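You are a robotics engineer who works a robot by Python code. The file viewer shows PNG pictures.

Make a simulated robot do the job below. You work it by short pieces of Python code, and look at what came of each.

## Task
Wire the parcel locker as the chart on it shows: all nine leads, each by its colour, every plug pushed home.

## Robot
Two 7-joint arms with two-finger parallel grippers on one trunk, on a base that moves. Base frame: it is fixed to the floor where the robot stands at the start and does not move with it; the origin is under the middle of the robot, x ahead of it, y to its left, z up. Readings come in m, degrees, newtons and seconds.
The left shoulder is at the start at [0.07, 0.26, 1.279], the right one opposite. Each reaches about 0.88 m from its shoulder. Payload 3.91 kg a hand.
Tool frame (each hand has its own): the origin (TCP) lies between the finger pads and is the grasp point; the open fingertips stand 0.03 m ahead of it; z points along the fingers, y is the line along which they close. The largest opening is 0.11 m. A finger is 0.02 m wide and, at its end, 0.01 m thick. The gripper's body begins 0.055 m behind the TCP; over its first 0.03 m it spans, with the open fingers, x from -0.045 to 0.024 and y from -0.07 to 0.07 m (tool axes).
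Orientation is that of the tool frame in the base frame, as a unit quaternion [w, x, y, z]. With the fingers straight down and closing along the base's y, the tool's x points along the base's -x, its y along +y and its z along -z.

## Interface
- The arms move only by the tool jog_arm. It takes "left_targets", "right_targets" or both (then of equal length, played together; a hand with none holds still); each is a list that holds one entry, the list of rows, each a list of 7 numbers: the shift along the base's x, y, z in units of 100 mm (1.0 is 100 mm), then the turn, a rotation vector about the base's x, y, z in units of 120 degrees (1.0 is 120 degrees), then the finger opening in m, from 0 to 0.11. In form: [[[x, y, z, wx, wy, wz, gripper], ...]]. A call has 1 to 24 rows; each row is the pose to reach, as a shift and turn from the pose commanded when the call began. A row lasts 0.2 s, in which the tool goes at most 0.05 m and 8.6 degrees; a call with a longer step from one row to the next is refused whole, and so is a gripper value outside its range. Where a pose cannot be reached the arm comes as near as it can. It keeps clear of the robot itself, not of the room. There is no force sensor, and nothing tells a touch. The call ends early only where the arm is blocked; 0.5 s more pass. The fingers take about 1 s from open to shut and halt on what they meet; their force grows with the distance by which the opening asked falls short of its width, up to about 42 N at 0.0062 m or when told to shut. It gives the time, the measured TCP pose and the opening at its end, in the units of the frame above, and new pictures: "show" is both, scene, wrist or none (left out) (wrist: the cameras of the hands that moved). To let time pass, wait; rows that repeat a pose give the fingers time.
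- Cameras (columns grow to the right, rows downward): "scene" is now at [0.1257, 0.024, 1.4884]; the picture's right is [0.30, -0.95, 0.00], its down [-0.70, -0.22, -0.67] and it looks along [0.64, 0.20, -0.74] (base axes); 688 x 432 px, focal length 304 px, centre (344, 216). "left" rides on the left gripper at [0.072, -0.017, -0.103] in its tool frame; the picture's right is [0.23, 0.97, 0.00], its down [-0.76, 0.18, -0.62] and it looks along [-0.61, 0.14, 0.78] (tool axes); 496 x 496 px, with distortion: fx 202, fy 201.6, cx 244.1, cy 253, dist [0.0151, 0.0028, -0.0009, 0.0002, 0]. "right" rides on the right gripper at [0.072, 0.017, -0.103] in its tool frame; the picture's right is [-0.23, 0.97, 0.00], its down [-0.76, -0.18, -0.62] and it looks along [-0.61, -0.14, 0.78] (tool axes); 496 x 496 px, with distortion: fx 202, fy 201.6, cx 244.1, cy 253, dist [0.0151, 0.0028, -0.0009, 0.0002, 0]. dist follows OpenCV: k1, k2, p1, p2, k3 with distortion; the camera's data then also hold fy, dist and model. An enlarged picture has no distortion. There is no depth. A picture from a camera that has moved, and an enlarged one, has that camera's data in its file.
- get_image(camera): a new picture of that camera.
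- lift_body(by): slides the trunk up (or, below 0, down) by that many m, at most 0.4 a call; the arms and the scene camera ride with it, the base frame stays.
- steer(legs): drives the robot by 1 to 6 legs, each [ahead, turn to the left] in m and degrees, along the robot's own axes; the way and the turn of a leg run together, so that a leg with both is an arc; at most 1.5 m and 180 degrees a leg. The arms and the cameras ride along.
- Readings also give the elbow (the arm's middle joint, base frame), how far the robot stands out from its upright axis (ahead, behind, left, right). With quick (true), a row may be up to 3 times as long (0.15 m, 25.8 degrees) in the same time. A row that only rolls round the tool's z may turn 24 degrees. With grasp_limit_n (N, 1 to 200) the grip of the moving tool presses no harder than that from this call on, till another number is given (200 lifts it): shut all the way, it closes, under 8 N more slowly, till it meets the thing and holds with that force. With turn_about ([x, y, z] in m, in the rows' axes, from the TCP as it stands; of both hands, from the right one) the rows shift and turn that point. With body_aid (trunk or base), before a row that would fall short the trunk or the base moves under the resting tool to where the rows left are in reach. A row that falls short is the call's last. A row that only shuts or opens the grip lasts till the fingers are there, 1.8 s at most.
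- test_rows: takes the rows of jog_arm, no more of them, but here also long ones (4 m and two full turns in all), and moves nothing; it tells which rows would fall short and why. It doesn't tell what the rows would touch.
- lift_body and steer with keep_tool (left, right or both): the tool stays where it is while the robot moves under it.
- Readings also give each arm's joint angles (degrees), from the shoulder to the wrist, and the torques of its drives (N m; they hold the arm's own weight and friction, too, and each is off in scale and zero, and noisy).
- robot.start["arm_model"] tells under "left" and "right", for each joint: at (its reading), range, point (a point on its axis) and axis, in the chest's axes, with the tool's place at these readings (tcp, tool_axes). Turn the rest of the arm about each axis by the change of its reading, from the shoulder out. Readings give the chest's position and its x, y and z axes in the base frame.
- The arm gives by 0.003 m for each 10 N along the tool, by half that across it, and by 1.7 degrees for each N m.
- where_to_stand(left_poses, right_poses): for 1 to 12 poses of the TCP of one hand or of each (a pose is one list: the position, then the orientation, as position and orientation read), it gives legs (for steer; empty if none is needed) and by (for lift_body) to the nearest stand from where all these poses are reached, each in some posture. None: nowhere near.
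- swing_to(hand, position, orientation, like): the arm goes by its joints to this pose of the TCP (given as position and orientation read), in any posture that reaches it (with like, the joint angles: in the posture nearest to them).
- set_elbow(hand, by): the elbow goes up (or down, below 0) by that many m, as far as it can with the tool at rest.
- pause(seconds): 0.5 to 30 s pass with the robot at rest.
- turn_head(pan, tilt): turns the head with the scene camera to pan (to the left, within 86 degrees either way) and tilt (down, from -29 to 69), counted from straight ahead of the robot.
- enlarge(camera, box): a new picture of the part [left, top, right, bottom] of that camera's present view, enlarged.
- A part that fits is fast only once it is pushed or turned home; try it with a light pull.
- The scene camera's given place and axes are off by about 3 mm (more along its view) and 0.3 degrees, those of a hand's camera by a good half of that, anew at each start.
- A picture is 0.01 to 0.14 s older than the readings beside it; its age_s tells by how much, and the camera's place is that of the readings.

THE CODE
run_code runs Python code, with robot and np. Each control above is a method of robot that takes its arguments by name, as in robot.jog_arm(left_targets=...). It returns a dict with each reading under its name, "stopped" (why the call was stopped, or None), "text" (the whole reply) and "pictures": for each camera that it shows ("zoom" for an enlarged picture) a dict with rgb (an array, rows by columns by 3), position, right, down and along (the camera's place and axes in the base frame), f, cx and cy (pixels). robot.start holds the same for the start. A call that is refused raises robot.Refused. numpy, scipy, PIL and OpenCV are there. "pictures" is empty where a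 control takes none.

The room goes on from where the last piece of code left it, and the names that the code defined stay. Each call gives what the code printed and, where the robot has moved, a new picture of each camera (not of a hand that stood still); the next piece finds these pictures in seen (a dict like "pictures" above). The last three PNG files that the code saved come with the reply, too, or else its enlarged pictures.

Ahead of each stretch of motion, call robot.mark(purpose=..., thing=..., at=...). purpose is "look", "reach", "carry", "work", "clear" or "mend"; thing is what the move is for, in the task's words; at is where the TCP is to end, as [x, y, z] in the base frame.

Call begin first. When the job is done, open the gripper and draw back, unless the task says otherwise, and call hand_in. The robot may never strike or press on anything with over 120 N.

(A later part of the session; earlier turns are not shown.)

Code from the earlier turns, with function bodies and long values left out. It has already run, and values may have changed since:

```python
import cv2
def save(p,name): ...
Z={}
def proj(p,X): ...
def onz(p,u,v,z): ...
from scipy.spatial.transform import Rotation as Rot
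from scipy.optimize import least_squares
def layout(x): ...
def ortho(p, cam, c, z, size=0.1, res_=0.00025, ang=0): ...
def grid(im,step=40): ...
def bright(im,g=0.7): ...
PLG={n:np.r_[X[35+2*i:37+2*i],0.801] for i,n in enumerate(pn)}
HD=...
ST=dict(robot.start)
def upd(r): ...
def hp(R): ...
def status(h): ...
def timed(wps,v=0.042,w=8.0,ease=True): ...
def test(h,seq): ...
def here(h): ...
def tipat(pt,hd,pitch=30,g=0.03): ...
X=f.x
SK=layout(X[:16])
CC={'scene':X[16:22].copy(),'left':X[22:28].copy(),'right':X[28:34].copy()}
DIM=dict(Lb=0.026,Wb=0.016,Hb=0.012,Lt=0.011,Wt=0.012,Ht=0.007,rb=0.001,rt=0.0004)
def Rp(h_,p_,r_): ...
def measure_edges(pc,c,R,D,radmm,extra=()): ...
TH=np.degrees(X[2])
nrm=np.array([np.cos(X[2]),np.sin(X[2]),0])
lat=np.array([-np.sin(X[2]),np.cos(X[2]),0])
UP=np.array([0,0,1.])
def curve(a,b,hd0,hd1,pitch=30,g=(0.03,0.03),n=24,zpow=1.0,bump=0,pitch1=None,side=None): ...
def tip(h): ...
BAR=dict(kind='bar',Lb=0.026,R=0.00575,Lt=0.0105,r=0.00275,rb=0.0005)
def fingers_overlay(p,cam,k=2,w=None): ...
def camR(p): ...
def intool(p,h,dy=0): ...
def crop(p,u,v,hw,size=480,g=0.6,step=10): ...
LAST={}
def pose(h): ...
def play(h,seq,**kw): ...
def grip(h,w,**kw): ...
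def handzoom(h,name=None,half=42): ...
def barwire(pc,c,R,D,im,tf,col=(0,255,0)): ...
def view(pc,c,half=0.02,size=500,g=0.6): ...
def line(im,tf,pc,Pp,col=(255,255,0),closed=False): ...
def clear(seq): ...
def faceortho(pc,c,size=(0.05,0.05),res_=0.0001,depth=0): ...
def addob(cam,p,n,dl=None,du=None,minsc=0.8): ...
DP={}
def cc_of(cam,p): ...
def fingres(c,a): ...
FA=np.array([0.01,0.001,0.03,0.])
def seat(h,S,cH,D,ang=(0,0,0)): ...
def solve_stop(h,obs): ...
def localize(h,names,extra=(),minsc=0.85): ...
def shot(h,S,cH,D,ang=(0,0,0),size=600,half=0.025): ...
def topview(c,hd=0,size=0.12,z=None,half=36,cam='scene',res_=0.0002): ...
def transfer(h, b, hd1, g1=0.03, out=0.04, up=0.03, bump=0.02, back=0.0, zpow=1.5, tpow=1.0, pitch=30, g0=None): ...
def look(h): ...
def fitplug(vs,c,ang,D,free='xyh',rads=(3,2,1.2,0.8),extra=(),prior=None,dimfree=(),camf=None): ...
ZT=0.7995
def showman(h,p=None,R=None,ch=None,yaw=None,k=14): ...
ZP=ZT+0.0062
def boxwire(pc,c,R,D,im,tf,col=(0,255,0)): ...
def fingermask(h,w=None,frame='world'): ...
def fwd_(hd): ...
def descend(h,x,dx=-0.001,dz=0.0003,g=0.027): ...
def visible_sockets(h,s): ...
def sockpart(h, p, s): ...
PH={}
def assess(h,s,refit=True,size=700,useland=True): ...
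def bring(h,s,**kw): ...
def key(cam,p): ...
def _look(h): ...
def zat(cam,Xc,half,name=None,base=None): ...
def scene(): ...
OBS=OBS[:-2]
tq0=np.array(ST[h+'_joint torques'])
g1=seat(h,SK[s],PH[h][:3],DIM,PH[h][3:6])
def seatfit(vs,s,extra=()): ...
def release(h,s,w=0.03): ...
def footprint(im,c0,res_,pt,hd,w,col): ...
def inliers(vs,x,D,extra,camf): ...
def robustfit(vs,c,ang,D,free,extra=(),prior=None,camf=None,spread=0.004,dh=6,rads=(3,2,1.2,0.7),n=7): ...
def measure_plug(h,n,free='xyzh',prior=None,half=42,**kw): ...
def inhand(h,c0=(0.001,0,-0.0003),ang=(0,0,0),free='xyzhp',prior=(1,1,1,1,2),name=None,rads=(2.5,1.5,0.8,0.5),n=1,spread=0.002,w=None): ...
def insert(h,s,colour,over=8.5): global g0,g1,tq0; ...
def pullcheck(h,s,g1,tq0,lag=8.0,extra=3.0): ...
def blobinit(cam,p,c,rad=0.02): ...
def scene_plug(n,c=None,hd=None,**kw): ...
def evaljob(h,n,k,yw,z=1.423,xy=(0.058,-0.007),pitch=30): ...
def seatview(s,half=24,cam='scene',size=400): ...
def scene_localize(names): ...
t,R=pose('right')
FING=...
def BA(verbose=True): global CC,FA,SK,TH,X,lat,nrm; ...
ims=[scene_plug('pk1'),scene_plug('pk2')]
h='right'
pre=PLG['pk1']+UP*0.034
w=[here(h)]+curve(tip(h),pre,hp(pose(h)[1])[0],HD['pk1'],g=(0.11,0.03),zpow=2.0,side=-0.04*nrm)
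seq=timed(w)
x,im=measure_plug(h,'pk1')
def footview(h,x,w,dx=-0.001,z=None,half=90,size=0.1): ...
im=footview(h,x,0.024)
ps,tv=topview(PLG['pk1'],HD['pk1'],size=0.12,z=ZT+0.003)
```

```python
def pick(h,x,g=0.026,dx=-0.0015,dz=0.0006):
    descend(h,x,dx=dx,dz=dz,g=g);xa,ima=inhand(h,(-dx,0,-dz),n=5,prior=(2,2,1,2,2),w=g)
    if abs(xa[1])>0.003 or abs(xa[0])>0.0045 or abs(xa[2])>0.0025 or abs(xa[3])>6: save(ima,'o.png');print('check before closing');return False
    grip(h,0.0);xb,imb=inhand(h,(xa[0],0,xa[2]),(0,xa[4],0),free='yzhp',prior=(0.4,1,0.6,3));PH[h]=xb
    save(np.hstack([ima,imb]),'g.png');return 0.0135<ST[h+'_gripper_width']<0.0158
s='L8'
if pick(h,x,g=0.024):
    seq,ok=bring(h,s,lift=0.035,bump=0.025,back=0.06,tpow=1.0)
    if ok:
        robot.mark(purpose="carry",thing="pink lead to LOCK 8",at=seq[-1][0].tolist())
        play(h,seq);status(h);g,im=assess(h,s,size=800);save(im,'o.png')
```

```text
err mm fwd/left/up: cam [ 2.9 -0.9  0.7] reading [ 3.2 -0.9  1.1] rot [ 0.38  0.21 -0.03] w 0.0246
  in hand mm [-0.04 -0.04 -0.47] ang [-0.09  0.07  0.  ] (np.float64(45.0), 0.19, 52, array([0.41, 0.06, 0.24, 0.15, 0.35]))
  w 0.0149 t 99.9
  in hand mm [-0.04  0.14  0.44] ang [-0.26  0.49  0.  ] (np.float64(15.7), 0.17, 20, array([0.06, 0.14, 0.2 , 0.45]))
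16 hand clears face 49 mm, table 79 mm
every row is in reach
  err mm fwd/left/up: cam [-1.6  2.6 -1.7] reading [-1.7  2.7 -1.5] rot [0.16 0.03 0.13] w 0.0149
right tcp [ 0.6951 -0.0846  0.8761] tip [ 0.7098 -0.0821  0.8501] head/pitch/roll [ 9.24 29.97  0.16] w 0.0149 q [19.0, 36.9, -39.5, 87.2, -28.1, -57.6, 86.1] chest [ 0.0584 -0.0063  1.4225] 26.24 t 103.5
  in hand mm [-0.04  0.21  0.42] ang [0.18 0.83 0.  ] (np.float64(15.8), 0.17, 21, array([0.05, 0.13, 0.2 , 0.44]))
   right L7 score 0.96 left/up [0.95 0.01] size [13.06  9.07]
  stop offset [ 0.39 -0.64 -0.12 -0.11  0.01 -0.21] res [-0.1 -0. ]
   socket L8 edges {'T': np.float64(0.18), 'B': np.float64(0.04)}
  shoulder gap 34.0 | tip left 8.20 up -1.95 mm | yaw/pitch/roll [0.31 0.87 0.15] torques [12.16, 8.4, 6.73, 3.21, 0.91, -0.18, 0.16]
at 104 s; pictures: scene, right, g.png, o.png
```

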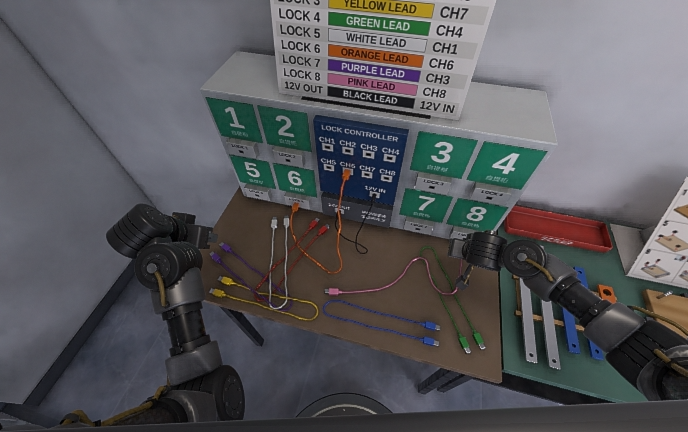

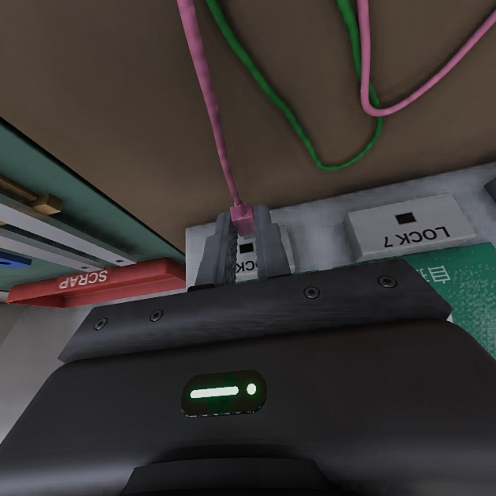

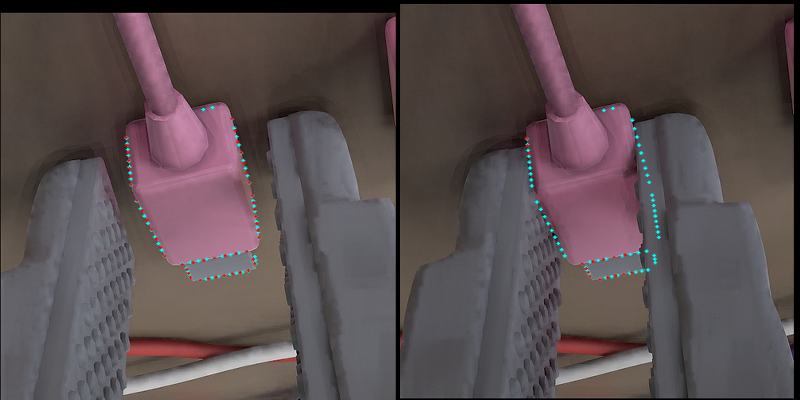

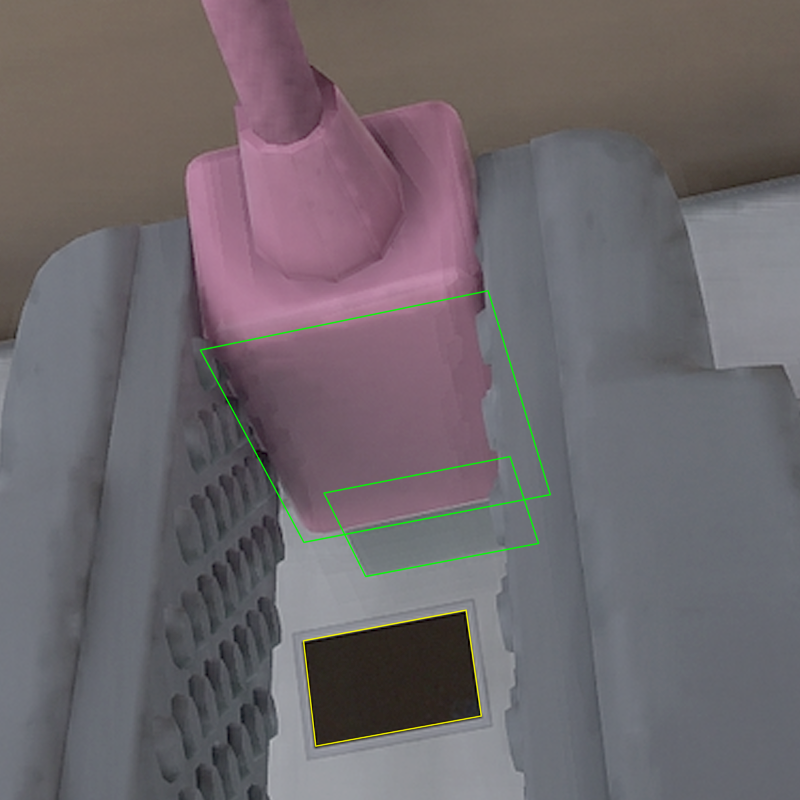

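```python
def finish(h,s,extra=4.0):
    lag=8.5+g1[0]*1000
    ok=pullcheck(h,s,g1,tq0,lag,extra);print('holds',ok)
    if ok:
        p=release(h,s);save(bright(p['rgb']),'r.png');scene()
    return ok
if insert(h,s,'pink') and finish(h,s):
    c=onz(cc_of('scene',LAST['scene']),332,291,ZP);im=scene_plug('pk2',c,HD['pk2']-5);save(im,'f.png')
```

```text
err mm fwd/left/up: cam [ 0.9 -0.8  0.8] reading [ 1.3 -0.3  1.2] rot [-0.3  -0.   -0.09] w 0.0149
  in hand mm [-0.04  0.22  0.36] ang [0.23 0.47 0.  ] (np.float64(15.5), 0.14, 20, array([0.06, 0.12, 0.18, 0.42]))
   right L7 score 0.96 left/up [ 0.26 -0.82] size [13.11  9.08]
  stop offset [ 0.34  0.09  0.55  0.18 -0.2  -0.05] res [0.  0.2]
  shoulder gap 15.6 | tip left -1.44 up 1.44 mm | yaw/pitch/roll [ 0.01 -0.13 -0.29] torques [12.41, 8.3, 6.85, 3.59, 0.97, -0.34, 0.16]
  moved fwd/left/up [16.   1.8 -0.6] asked (24.12, np.float64(1.44), -2.04) w 0.0149 
  in hand mm [-0.04  0.2   0.02] ang [ 0.25 -1.51  0.  ] (np.float64(10.3), 0.22, 15, array([0.09, 0.06, 0.3 , 0.42]))
   right L7 score 0.96 left/up [-0.04 -0.7 ] size [13.09  9.08]
  stop offset [ 0.17  0.25  0.5   0.19 -0.15  0.01] res [0.1 0.2]
  shoulder gap -0.2 | tip left 0.31 up 0.37 mm | yaw/pitch/roll [ 0.19  0.46 -0.43] torques [20.08, 10.94, 10.88, 2.27, 3.32, 0.17, 0.19]
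force [19.2  0.1 -5.8]
  moved fwd/left/up [-2.   0.3 -0.4] asked (np.float64(-12.297740698255911), 0, 0.6) w 0.0149 
   right L7 score 0.93 left/up [ 2.96 -1.94] size [13.32  9.22]
  stop offset [ 2.62 -0.32  0.49  0.12 -0.23 -0.24] res [-0.   0.2]
  shoulder gap 0.6 | tip left -0.14 up 0.55 mm | yaw/pitch/roll [-0.14 -0.32 -0.12] torques [9.69, 7.69, 5.4, 3.04, -0.04, -0.34, 0.19]
force [-3.6 -0.2 -1.6]
holds True
  w 0.0298 t 108.2
   right L7 score 0.96 left/up [ 0.95 -0.2 ] size [13.1   9.09]
  stop offset [ 0.5  -0.46 -0.03 -0.06 -0.04 -0.18] res [-0.1  0. ]
   pk2 [  0.4668   0.2132   0.8057 111.6983] (np.float64(47.1), 0.45, 55, array([0.05, 0.05, 0.22]))
at 108 s; pictures: scene, right, o.png, r.png, f.png
```

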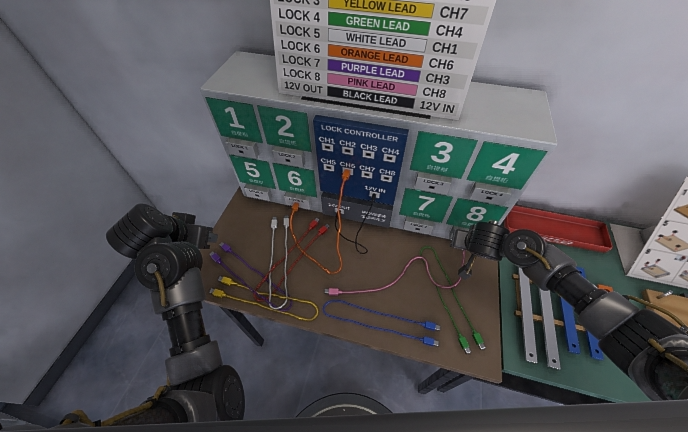

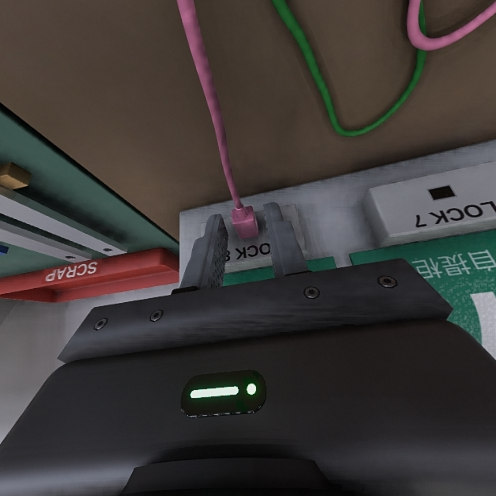

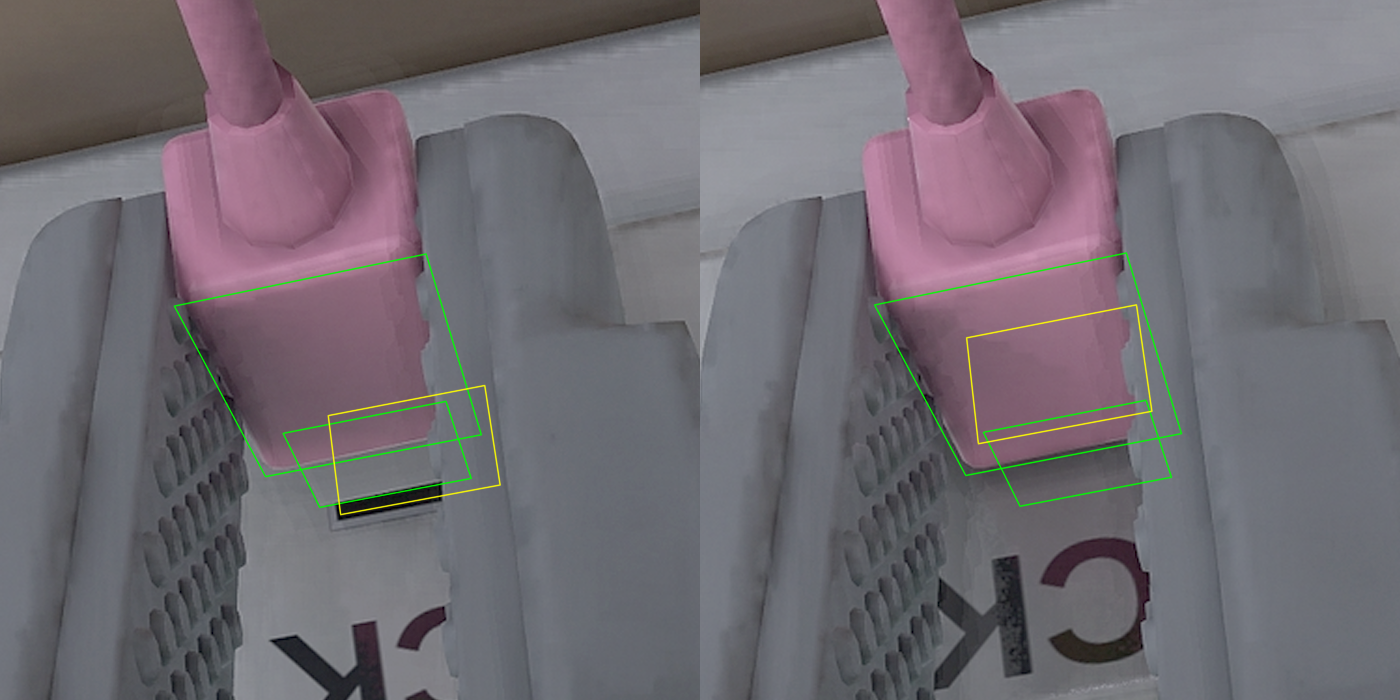

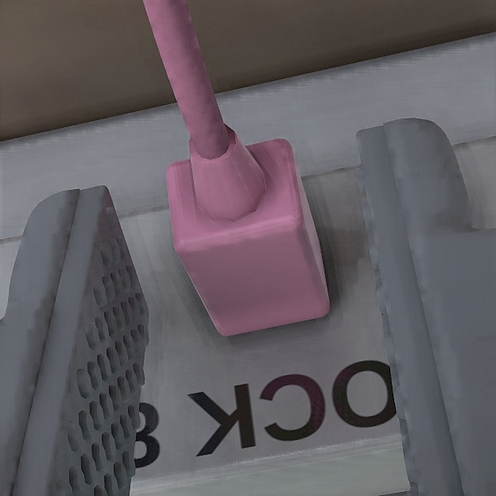

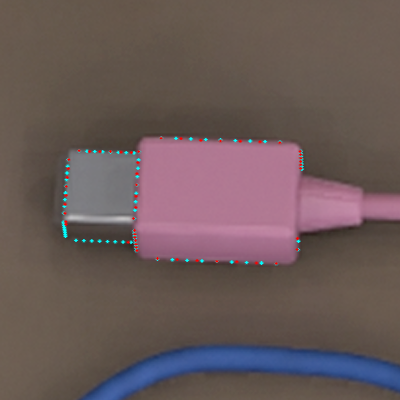

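```python
def seatcheck(h,s):
    look(h);localize(h,visible_sockets(h,s));p=zat(h,SK[s]-nrm*0.012,42,None,LAST[h]);D=dict(DIM);D['Lt']=-0.004
    c=SK[s]-nrm*DIM['Lb']/2
    x,im,q=fitplug([(h,p)],c,[TH,0,0],D,'xyz',rads=(1.5,1.0,0.6),extra=[fingermask(h)],prior=[3,3,0.01]);e=x[:3]-c
    print('  seat of',s,'if on axis: gap %.2f left %.2f'%(-e@nrm*1000,e@lat*1000),q)
    return np.hstack([cv2.resize(im,(500,500)),grid(bright(faceortho(cc_of(h,p),SK[s]+UP*0.005,(0.04,0.04),0.00008)),25)])
save(seatcheck(h,'L8'),'o.png')
```

```text
right L7 score 0.96 left/up [ 0.95 -0.2 ] size [13.1   9.09]
  stop offset [ 0.5  -0.46 -0.03 -0.06 -0.04 -0.18] res [-0.1  0. ]
  seat of L8 if on axis: gap -0.69 left 0.18 (0.55, 38, array([0.13, 0.04, 0.01]))
Traceback (most recent call last):
  File "code91", line 8, in <module>
    save(seatcheck(h,'L8'),'o.png')
         ~~~~~~~~~^^^^^^^^
  File "code91", line 7, in seatcheck
    return np.hstack([cv2.resize(im,(500,500)),grid(bright(faceortho(cc_of(h,p),SK[s]+UP*0.005,(0.04,0.04),0.00008)),25)])
           ~~~~~~~~~^^^^^^^^^^^^^^^^^^^^^^^^^^^^^^^^^^^^^^^^^^^^^^^^^^^^^^^^^^^^^^^^^^^^^^^^^^^^^^^^^^^^^^^^^^^^^^^^^^^^^^
ValueError: all the input array dimensions except for the concatenation axis must match exactly, but along dimension 0, the array at index 0 has size 500 and the array at index 1 has size 499
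at 108 s; pictures: 392_zoom.png, 393_zoom.png
```

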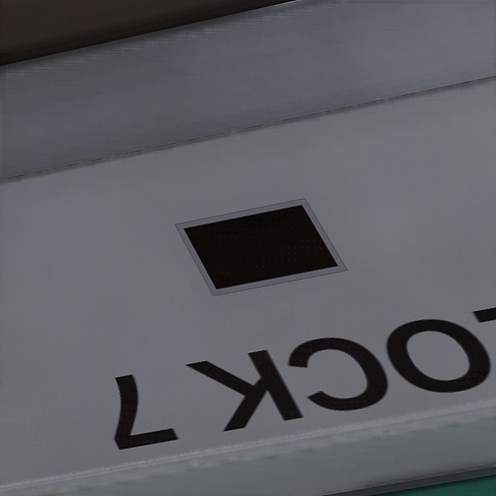

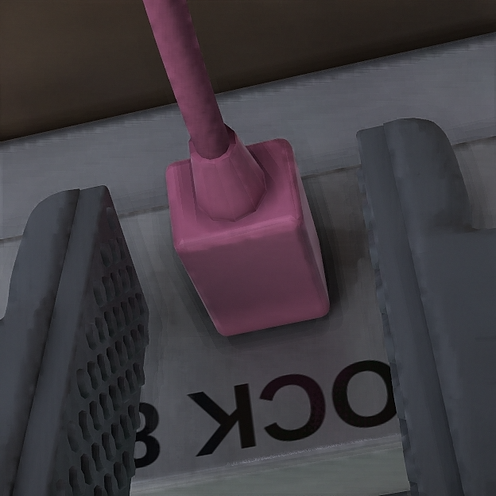

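```python
def faceortho(pc,c,size=(0.05,0.05),res_=0.0001,depth=0):
    W_,H_=int(round(size[0]/res_)),int(round(size[1]/res_));ii,jj=np.mgrid[0:H_,0:W_]
    P_=c+depth*nrm-((jj+.5-W_/2)*res_)[...,None]*lat-((ii+.5-H_/2)*res_)[...,None]*UP
    uv=proj(pc,P_.reshape(-1,3)).reshape(H_,W_,2).astype(np.float32)-0.5
    return cv2.remap(pc['rgb'],uv[...,0],uv[...,1],cv2.INTER_CUBIC)
def approach(h,n,s,thing,dz=0.032,dry=False,**kw):
    pre=PLG[n]+UP*dz;w=transfer(h,pre,HD[n],**{**dict(g1=0.03,out=0.05,up=0.025,bump=0.02,back=0.0,zpow=2.0),**kw});seq=timed(w)
    w2=[tipat(PLG[n],HD[n]),tipat(pre,HD[n])]+curve(pre,SK[s]-0.05*nrm,HD[n],TH,zpow=1.5,bump=0.01,side=-0.03*nrm)+[tipat(SK[s]-0.005*nrm,TH)]
    t1=test(h,timed(w+w2[:2]));t2=test(h,timed(w+w2));print(len(seq),clear(seq),'|',t1,'|',t2)
    if dry or 'every row' not in t1 or 'every row' not in t2: return None
    robot.mark(purpose="reach",thing=thing,at=tipat(PLG[n],HD[n])[0].tolist())
    play(h,seq);status(h);x,im=measure_plug(h,n);save(np.hstack([cv2.resize(im,(600,600)),footview(h,x,0.024)]),'o.png');return x
s='C8';x=approach(h,'pk2',s,'pink lead, second plug',bump=0.03)
```

```text
15 hand clears face 40 mm, table 92 mm | every row is in reach | every row is in reach
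  err mm fwd/left/up: cam [-2.   0.6  1.2] reading [-2.   0.8  1.9] rot [-0.15 -0.04  0.13] w 0.0298
right tcp [0.4726 0.1972 0.8649] tip [0.467  0.2112 0.839 ] head/pitch/roll [111.83  30.04  -0.15] w 0.0298 q [36.4, 13.1, -63.0, 72.5, -54.2, -27.0, 29.5] chest [ 0.0592 -0.0066  1.4221] 26.24 t 111.6
   pk2 at [0.4674 0.2138 0.8058] shift mm [0.6 0.6 0.1] ang [111.5   0.    0. ] (np.float64(47.1), 0.18, 56, array([0.1 , 0.37, 0.27, 0.13]))
at 112 s; pictures: scene, right, o.png
```

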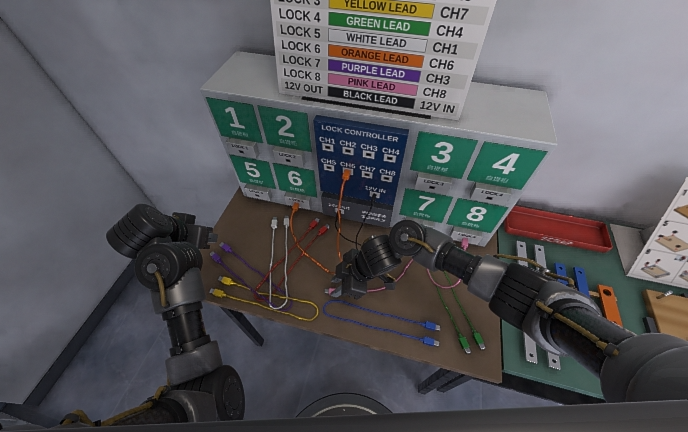

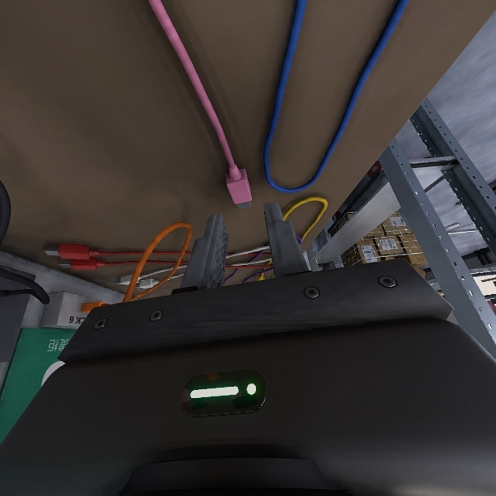

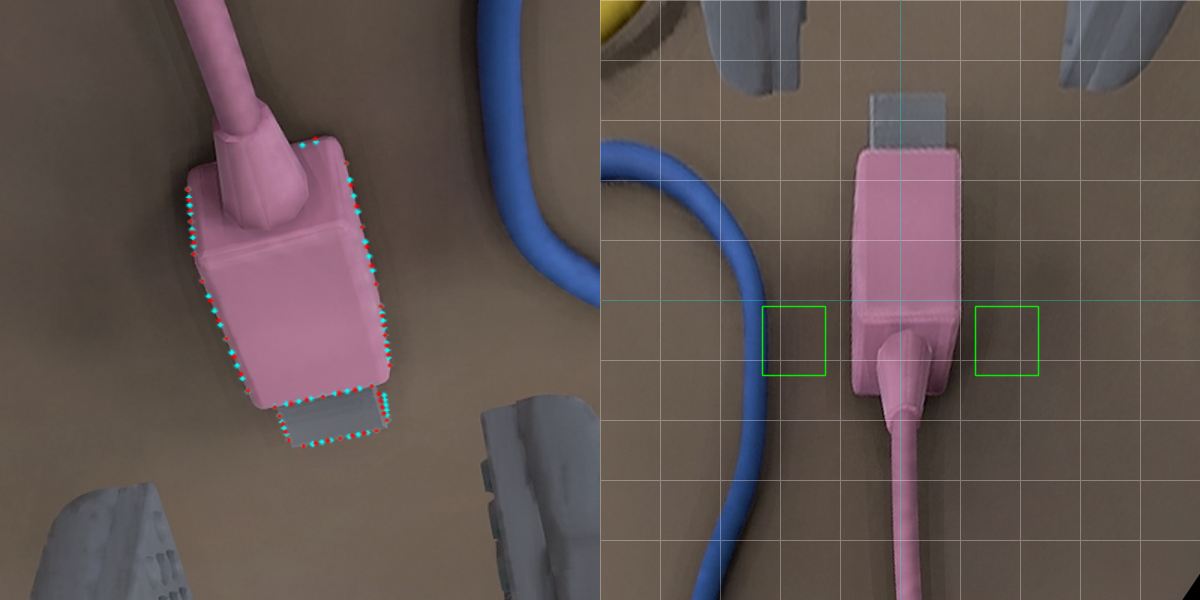

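```python
if pick(h,x,g=0.023,dx=-0.003,dz=0.0002):
    seq,ok=bring(h,s,lift=0.035,bump=0.0,back=0.05,zpow=1.3,tpow=0.9)
    if ok:
        robot.mark(purpose="carry",thing="pink lead to CH8",at=seq[-1][0].tolist())
        play(h,seq);status(h);g,im=assess(h,s,size=800);save(im,'o.png')
```

```text
err mm fwd/left/up: cam [ 0.5 -0.9 -1.2] reading [ 2.  -0.6 -0.6] rot [ 0.15 -0.08 -0.13] w 0.0227
  in hand mm [2.03 1.2  0.69] ang [0.25 0.27 0.  ] (np.float64(38.2), 0.23, 46, array([0.42, 0.06, 0.25, 0.16, 0.29]))
  w 0.0146 t 113.5
  in hand mm [2.03 0.09 1.31] ang [0.21 0.16 0.  ] (np.float64(11.8), 0.22, 17, array([0.23, 0.11, 0.59, 0.38]))
15 hand clears face 49 mm, table 78 mm
every row is in reach
  err mm fwd/left/up: cam [-2.6  0.2 -0.3] reading [-2.3  0.3  0.1] rot [0.13 0.18 0.  ] w 0.0148
right tcp [0.6537 0.1671 1.0699] tip [0.6684 0.1695 1.0438] head/pitch/roll [ 9.11 29.82  0.13] w 0.0148 q [33.6, -4.4, -16.3, 88.2, -59.2, -102.7, 90.6] chest [ 0.0591 -0.007   1.4223] 26.24 t 117.2
  in hand mm [2.03 0.4  0.93] ang [ 0.36 -2.26  0.  ] (np.float64(10.6), 0.27, 19, array([0.18, 0.06, 0.43, 0.26]))
   right C7 score 0.93 left/up [-0.03 -0.29] size [13.43  9.09]
   right C5 score 0.93 left/up [ 0.36 -0.43] size [13.29  9.09]
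   right L3 score 0.96 left/up [-0.56  0.  ] size [13.09  9.07]
  stop offset [ 0.56  0.19 -0.05  0.97  0.08 -0.27] res [ 0.   0.2 -0.   0.4  0.  -0.5]
   socket C8 edges {'R': np.float64(-0.09), 'T': np.float64(0.04), 'B': np.float64(-0.08)}
  stop offset [ 0.57  0.28 -0.05  0.86  0.07 -0.45] res [-0.2  0.2 -0.1  0.3 -0.2 -0.6  0.3  0.   0.3  0. ]
  shoulder gap 32.9 | tip left 6.95 up 0.93 mm | yaw/pitch/roll [ 0.33 -2.08  0.18] torques [17.56, -4.69, 2.67, 4.13, 0.51, -0.34, 0.23]
at 118 s; pictures: scene, right, g.png, o.png
```

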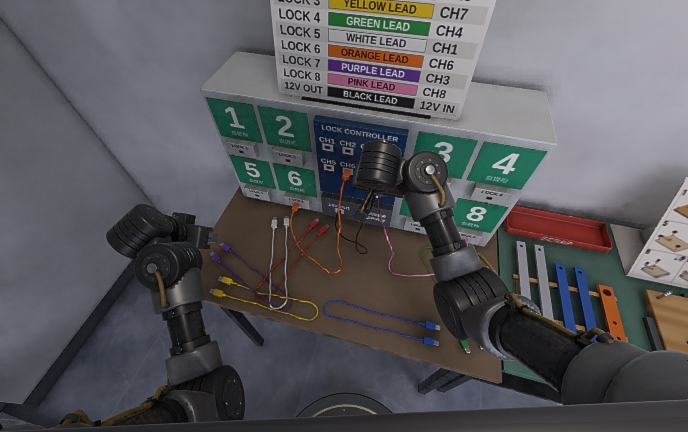

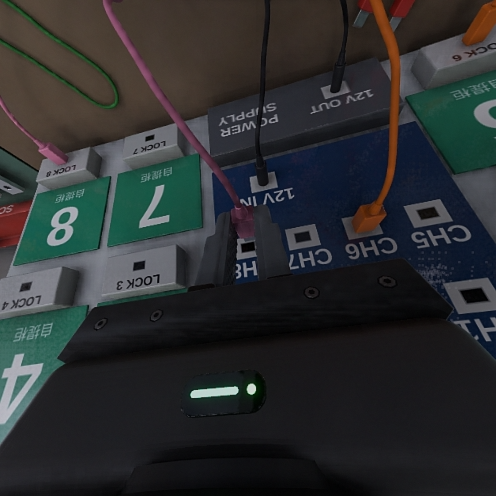

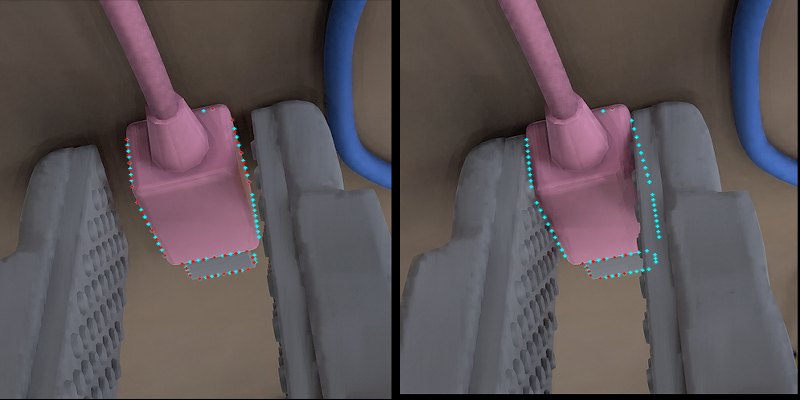

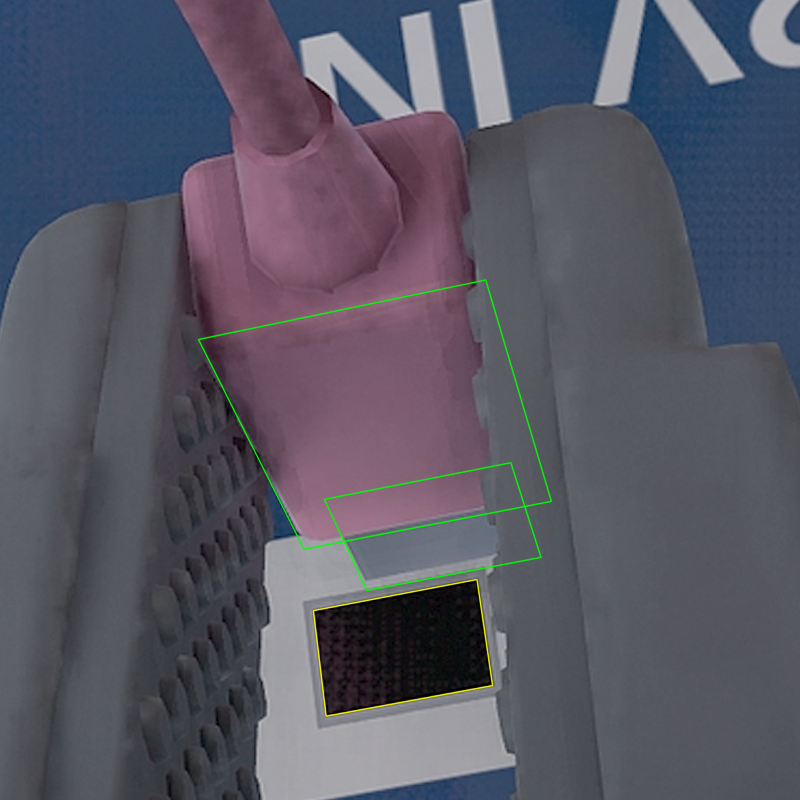

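```python
PH[h]=np.r_[0.00203,0.0002,0.0013,0.2,0.1,0]
_me=measure_edges
def assess(h,s,refit=True,size=700,useland=True):
    if refit:
        xs=[inhand(h,PH[h][:3],PH[h][3:6],free='yzhp',prior=(0.3,0.6,0.3,1.5),rads=r_)[0] for r_ in((0.45,0.4,0.35),)]
        PH[h]=xs[0]
    if useland: localize(h,visible_sockets(h,s))
    p=handzoom(h,half=42);uv=sockpart(h,p,s)
    if uv is not None:
        k=key(h,LAST[h]);obs=[(o[1],SK[o[2]],np.array(o[3:5])) for o in OBS if key(o[0],o[1])==k]+[(p,SK[s],uv)]*2;solve_stop(h,obs);OBS.append((h,p,s,*uv))
    g=seat(h,SK[s],PH[h][:3],DIM,PH[h][3:6]);im=shot(h,SK[s],PH[h][:3],DIM,PH[h][3:6],size=size)
    return g,im
look(h);g,im=assess(h,s,size=800);save(im,'f.png')
if abs(PH[h][4])<1.2:
    if insert(h,s,'pink') and finish(h,s): save(seatcheck(h,s),'r.png')
```

```text
in hand mm [2.03 0.29 1.36] ang [0.24 0.57 0.  ] (np.float64(12.0), 0.1, 18, array([0.13, 0.06, 0.29, 0.24]))
   right C7 score 0.93 left/up [-0.03 -0.29] size [13.43  9.09]
   right C5 score 0.93 left/up [ 0.36 -0.43] size [13.29  9.09]
   right L3 score 0.96 left/up [-0.56  0.  ] size [13.09  9.07]
  stop offset [ 0.56  0.19 -0.05  0.97  0.08 -0.27] res [ 0.   0.2 -0.   0.4  0.  -0.5]
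   socket C8 edges {'R': np.float64(-0.09), 'T': np.float64(0.04), 'B': np.float64(-0.08)}
  stop offset [ 0.57  0.28 -0.05  0.85  0.07 -0.45] res [-0.2  0.2 -0.1  0.3 -0.2 -0.6  0.3  0.   0.3  0. ]
  shoulder gap 32.8 | tip left 6.78 up 0.16 mm | yaw/pitch/roll [0.22 0.74 0.18] torques [17.56, -4.69, 2.67, 4.13, 0.51, -0.34, 0.23]
  err mm fwd/left/up: cam [ 0.9 -0.4  2.5] reading [1.2 0.2 3. ] rot [-0.19  0.08  0.11] w 0.0148
  in hand mm [2.03 0.25 1.33] ang [0.25 0.48 0.  ] (np.float64(10.9), 0.12, 16, array([0.14, 0.08, 0.28, 0.29]))
   right C7 score 0.93 left/up [-0.63 -0.23] size [13.29  9.11]
   right L3 score 0.95 left/up [-1.27 -0.16] size [13.13  9.1 ]
   right C5 score 0.93 left/up [-0.22 -0.25] size [13.4   9.09]
  stop offset [ 0.48  0.81 -0.09  0.25  0.02  0.04] res [ 0.1  0.1  0.1 -0.2 -0.1  0.1]
  shoulder gap 15.2 | tip left -0.14 up 2.16 mm | yaw/pitch/roll [ 0.2   0.17 -0.18] torques [17.94, -3.21, 2.57, 4.19, 0.55, -0.26, 0.22]
  moved fwd/left/up [16.   0.5 -1.7] asked (23.7, np.float64(0.14), -2.76) w 0.0148 
  in hand mm [2.03 0.25 0.9 ] ang [ 0.26 -2.17  0.  ] (np.float64(7.0), 0.05, 11, array([0.3 , 0.06, 0.3 , 0.4 ]))
   right C7 score 0.92 left/up [-0.2  -0.26] size [13.35  9.18]
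   right L3 score 0.94 left/up [-1.9   0.11] size [13.2   9.15]
   right C5 score 0.91 left/up [ 0.93 -0.47] size [13.37  9.16]
  stop offset [ 1.38  0.71 -0.61  1.37  0.22 -0.26] res [ 0.   0.1  0.1 -0.7 -0.   0.4]
  shoulder gap -0.9 | tip left 0.41 up -0.26 mm | yaw/pitch/roll [ 0.23  0.71 -0.38] torques [24.59, 0.75, 5.86, 5.36, 1.28, 0.02, 0.1]
force [17.6  1.1  0.5]
  moved fwd/left/up [-0.3 -0.2 -1. ] asked (np.float64(-11.594803302996485), 0, 0.6) w 0.0148 
   right C7 score 0.92 left/up [-0.34 -0.99] size [13.34  9.12]
   right L3 score 0.95 left/up [-1.58 -0.73] size [13.15  9.12]
   right C5 score 0.92 left/up [ 0.66 -1.12] size [13.31  9.13]
  stop offset [ 1.06  0.76  0.27  0.79 -0.09 -0.46] res [ 0.4  0.1 -0.1 -0.4 -0.2  0.4]
  shoulder gap -0.8 | tip left 0.36 up -0.19 mm | yaw/pitch/roll [ 0.31 -0.14 -0.09] torques [15.53, -3.45, 2.55, 4.08, 0.33, -0.65, 0.24]
force [-6.6 -2.8  0.8]
holds True
  w 0.0296 t 122.4
   right C7 score 0.94 left/up [ 0.31 -0.11] size [13.25  9.06]
   right L3 score 0.96 left/up [0.73 0.3 ] size [13.04  9.04]
   right C5 score 0.94 left/up [ 0.06 -0.35] size [13.3   9.02]
  stop offset [-0.3  -0.46  0.19  1.53  0.1  -0.36] res [-0.3  0.2 -0.1 -0.6  0.3  0.4]
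   right C7 score 0.94 left/up [ 0.31 -0.11] size [13.24  9.06]
   right L3 score 0.96 left/up [0.73 0.3 ] size [13.04  9.04]
   right C5 score 0.94 left/up [ 0.06 -0.35] size [13.3   9.02]
  stop offset [-0.3  -0.46  0.19  1.53  0.1  -0.37] res [-0.3  0.2 -0.1 -0.6  0.3  0.4]
  seat of C8 if on axis: gap -0.24 left 0.25 (0.19, 38, array([0.11, 0.03, 0.01]))
at 122 s; pictures: scene, right, f.png, o.png, r.png
```

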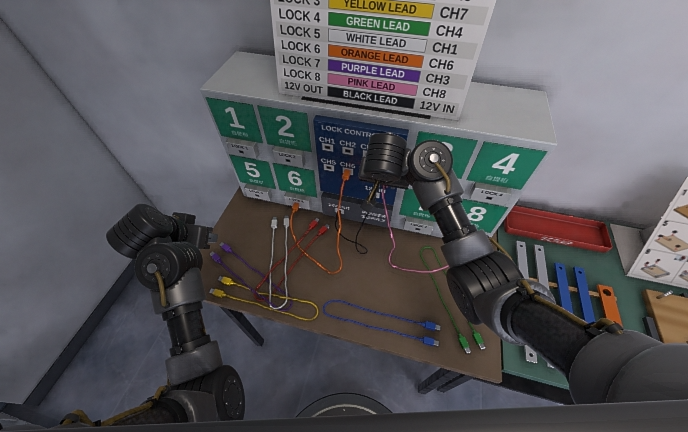

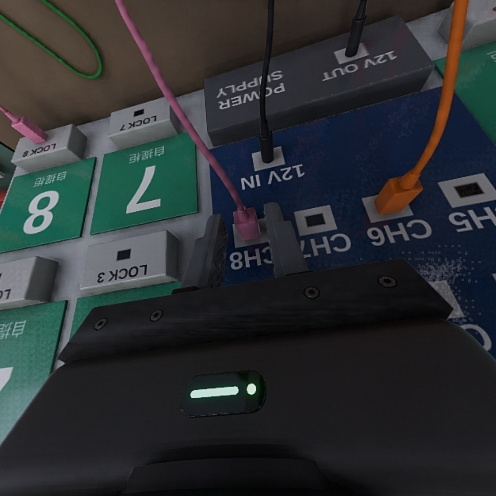

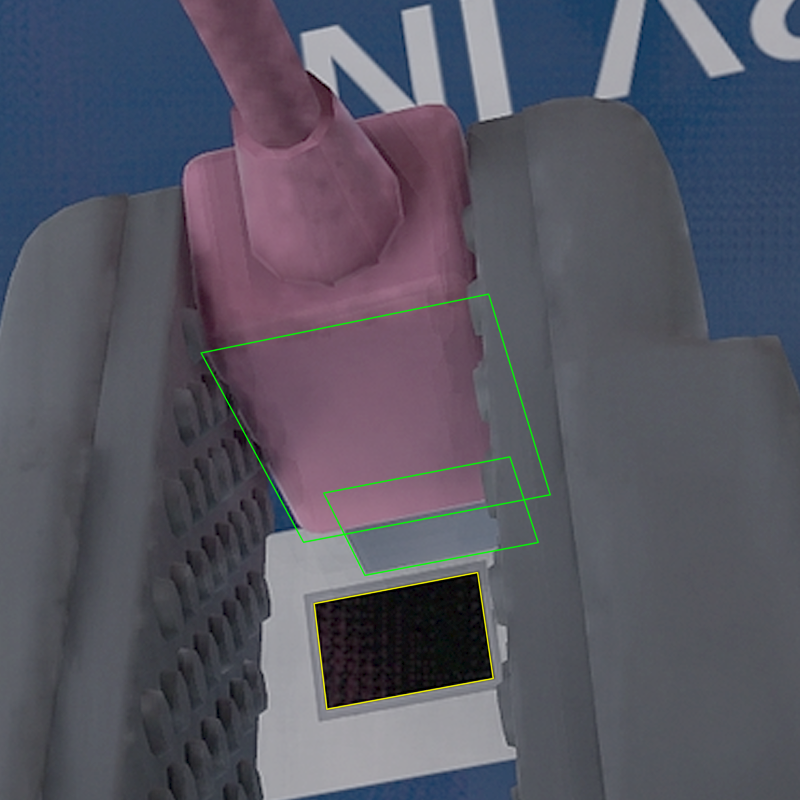

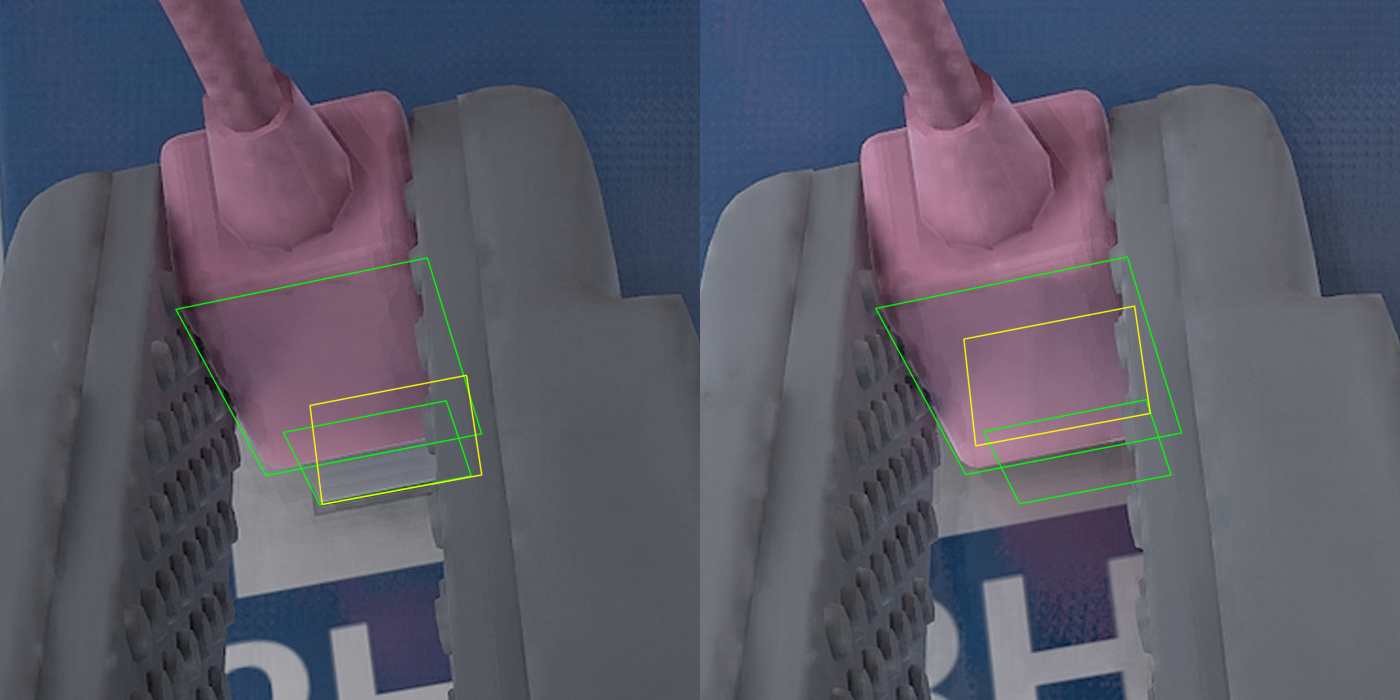

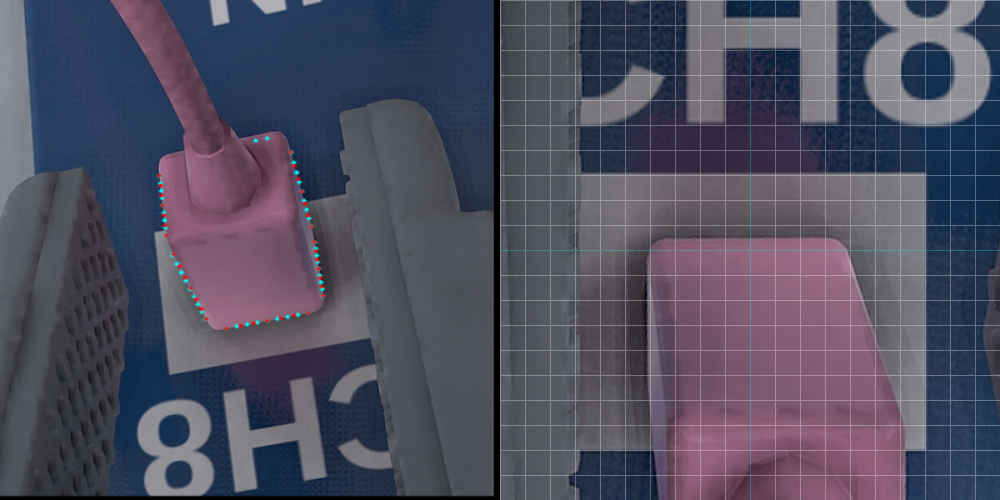

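```python
scene()
ims=[scene_plug(n) for n in('y1','y2','p1','p2','w1','w2','r1','r2','g1','g2','bl1','bl2')]
save(cv2.resize(np.vstack([np.hstack(ims[:6]),np.hstack(ims[6:])]),None,fx=0.7,fy=0.7,interpolation=cv2.INTER_AREA),'o.png')
for n,k in[('bl1','C5'),('bl2','L2'),('w2','L5'),('w1','C1'),('r1','L1'),('r2','C2'),('y2','C7'),('y1','L3'),('p2','L7'),('p1','C3')]:
    print(n,k,' '.join(f"{yw}:{evaljob('left',n,k,yw)[0]:.0f}" for yw in(-10,-3,4,11,18,26)))
for n,k in[('g2','L4'),('g1','C4'),('g2','C4')]:
    for z in(1.423,1.35): print(n,k,z,' '.join(f"{yw}:{evaljob('left',n,k,yw,z)[0]:.0f}/{evaljob('right',n,k,yw,z)[0]:.0f}" for yw in(-20,-10,0,11,26,35)))
```

```text
y1 [ 0.3318  0.5091  0.8057 96.9035] (np.float64(46.9), 0.4, 55, array([0.05, 0.05, 0.24]))
   y2 [ 0.3719  0.5104  0.8057 95.3255] (np.float64(47.9), 0.42, 56, array([0.05, 0.05, 0.23]))
   p1 [ 0.4206  0.5861  0.8057 72.4543] (np.float64(50.4), 0.39, 61, array([0.04, 0.06, 0.17]))
   p2 [ 0.4612  0.5794  0.8057 78.5175] (np.float64(46.2), 0.6, 57, array([0.05, 0.07, 0.28]))
   w1 [ 0.6002  0.4915  0.8057 27.009 ] (np.float64(48.3), 0.41, 56, array([0.06, 0.06, 0.22]))
   w2 [ 0.6212  0.4578  0.8057 30.2441] (np.float64(48.6), 0.32, 57, array([0.06, 0.06, 0.25]))
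   r1 [ 0.6493  0.3722  0.8057 -8.8255] (np.float64(43.3), 0.66, 53, array([0.08, 0.08, 0.34]))
   r2 [  0.6413   0.3332   0.8057 -15.7158] (np.float64(39.7), 0.67, 55, array([0.08, 0.09, 0.36]))
   g1 [   0.4771   -0.1474    0.8057 -141.4877] (np.float64(36.0), 0.56, 46, array([0.07, 0.05, 0.26]))
   g2 [   0.5022   -0.1787    0.8057 -141.3356] (np.float64(34.8), 0.51, 48, array([0.06, 0.05, 0.24]))
   bl1 [  0.4844  -0.0585   0.8057 -81.4389] (np.float64(49.5), 0.41, 61, array([0.04, 0.04, 0.21]))
   bl2 [  0.4448  -0.0645   0.8057 -81.4593] (np.float64(47.4), 0.46, 60, array([0.04, 0.04, 0.19]))
bl1 C5 -10:16 -3:17 4:19 11:20 18:12 26:0
bl2 L2 -10:27 -3:25 4:29 11:21 18:16 26:7
w2 L5 -10:42 -3:54 4:48 11:40 18:20 26:-1
w1 C1 -10:4 -3:8 4:12 11:17 18:21 26:23
r1 L1 -10:20 -3:26 4:37 11:33 18:36 26:-1
r2 C2 -10:3 -3:4 4:7 11:12 18:16 26:14
y2 C7 -10:14 -3:16 4:18 11:21 18:16 26:15
y1 L3 -10:13 -3:15 4:16 11:12 18:4 26:-1
p2 L7 -10:31 -3:25 4:16 11:-1 18:-1 26:-1
p1 C3 -10:1 -3:4 4:7 11:11 18:13 26:16
g2 L4 1.423 -20:13/-1 -10:0/8 0:-1/0 11:-1/-1 26:-1/-1 35:-1/-1
g2 L4 1.35 -20:-1/0 -10:9/-1 0:-1/-1 11:-1/-1 26:-1/-1 35:-1/-1
g1 C4 1.423 -20:-1/-1 -10:-1/-1 0:-1/-1 11:-1/0 26:-1/8 35:-1/9
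g1 C4 1.35 -20:-1/-1 -10:-1/-1 0:-1/-1 11:-1/2 26:-1/8 35:-1/6
g2 C4 1.423 -20:-1/-1 -10:-1/-1 0:-1/-1 11:-1/0 26:-1/8 35:-1/7
g2 C4 1.35 -20:-1/-1 -10:-1/-1 0:-1/-1 11:-1/2 26:-1/8 35:-1/7
at 122 s; pictures: o.png
```

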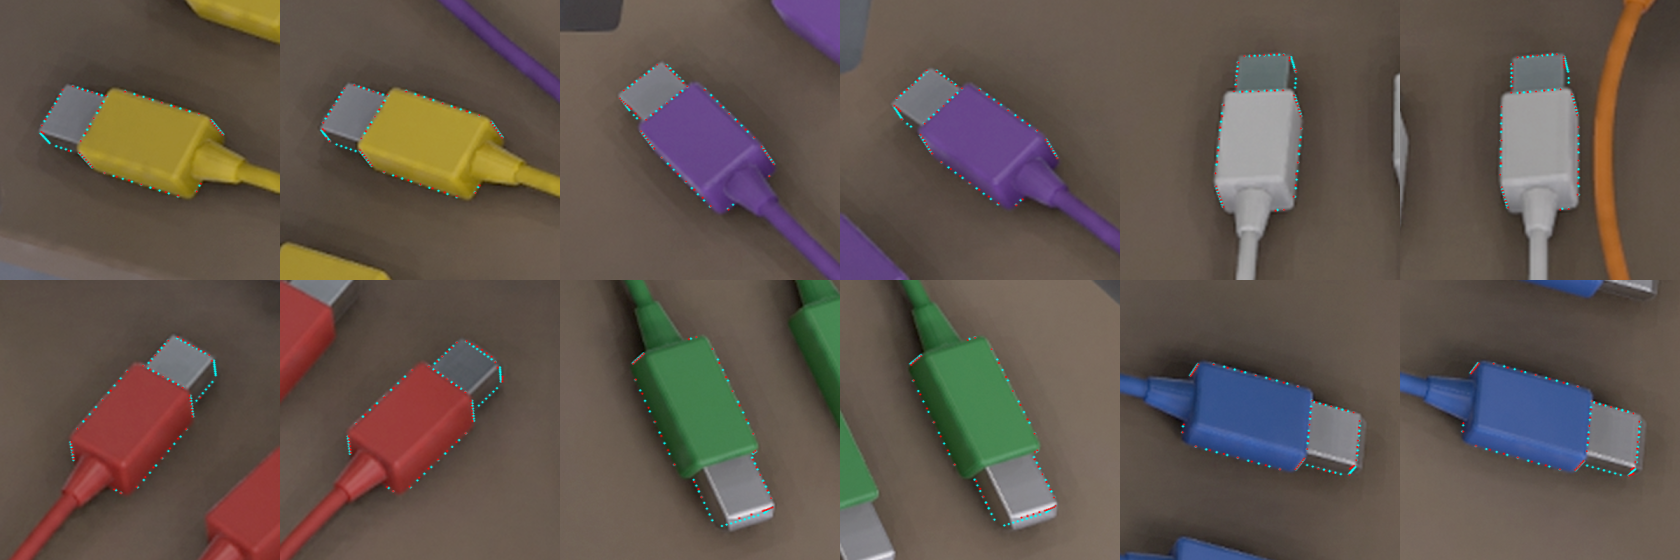

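```python
hov=np.array([0.53,-0.19,1.0])
w=transfer(h,hov,40,g1=0.03,out=0.06,up=0.012,bump=0.0,zpow=1.3,back=0.03,tpow=1.5);seq=timed(w);t_=test(h,seq);print(t_)
if 'every row' in t_:
    robot.mark(purpose="clear",thing="pink plug in CH8",at=seq[-1][0].tolist())
    play(h,seq);status(h)
    robot.mark(purpose="reach",thing="blue lead",at=tipat(PLG['bl1'],HD['bl1'])[0].tolist())
    upd(robot.turn_head(pan=12,tilt=54))
    r=upd(robot.steer(legs=[[0,-20]]));look('left');look('right');status('left');status('right');scene()
    save(bright(zat('scene',(0.6,0.1,0.85),100,None,LAST['scene'])['rgb']),'f.png')
    h='left';n='bl1';s='C5';pre=PLG[n]+UP*0.032
    w=[here(h)]+curve(tip(h),pre,hp(pose(h)[1])[0],HD[n],g=(0.03,0.03),zpow=1.8,side=-0.07*nrm)
    w2=[tipat(PLG[n],HD[n]),tipat(pre,HD[n])]+curve(pre,SK[s]-0.05*nrm,HD[n],TH,zpow=1.0,side=-0.06*nrm)+[tipat(SK[s]-0.005*nrm,TH)]
    print(clear(timed(w)),test(h,timed(w)),test(h,timed(w+w2)))
```

```text
every row is in reach
  err mm fwd/left/up: cam [0.3 0.7 2.6] reading [0.7 0.7 2.3] rot [ 0.18  0.05 -0.3 ] w 0.0296
right tcp [ 0.5183 -0.1989  1.0286] tip [ 0.5298 -0.1893  1.0026] head/pitch/roll [39.7  29.95  0.18] w 0.0296 q [-6.8, -7.0, 27.3, 137.8, 47.8, -112.6, -84.0] chest [ 0.0603 -0.0064  1.4222] 26.24 t 125.2
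left tcp [0.5404 0.3696 1.0251] tip [0.5554 0.3685 0.9991] head/pitch/roll [-3.56 29.95 -0.27] w 0.0297 q [12.0, -7.7, 15.3, 112.9, 24.2, -96.1, -49.8] chest [ 0.0598 -0.0058  1.4219] 6.66 t 128.2
right tcp [ 0.4274 -0.3433  1.029 ] tip [ 0.4414 -0.3381  1.003 ] head/pitch/roll [20.14 29.86  0.22] w 0.0296 q [-6.8, -6.9, 27.2, 137.9, 47.5, -112.6, -83.7] chest [ 0.0598 -0.0058  1.4219] 6.66 t 128.2
hand clears face 127 mm, table 92 mm left hand would fall short: row 8, 9, 10, 11, 12, 13 (row 8: the arm would meet the robot's body; short by 0.03 m and 5.0 degrees; another posture of the arm reaches the last pose; with body_aid the robot looks for a place from which the rows are in reach) left hand would fall short: row 4, 5, 6, 7, 8, 9, 10 (row 4: the arm would meet the robot's body; short by 0.029 m and 5.0 degrees; another posture of the arm reaches the last pose; with body_aid the robot looks for a place from which the rows are in reach)
at 128 s; pictures: scene, right, left, f.png
```

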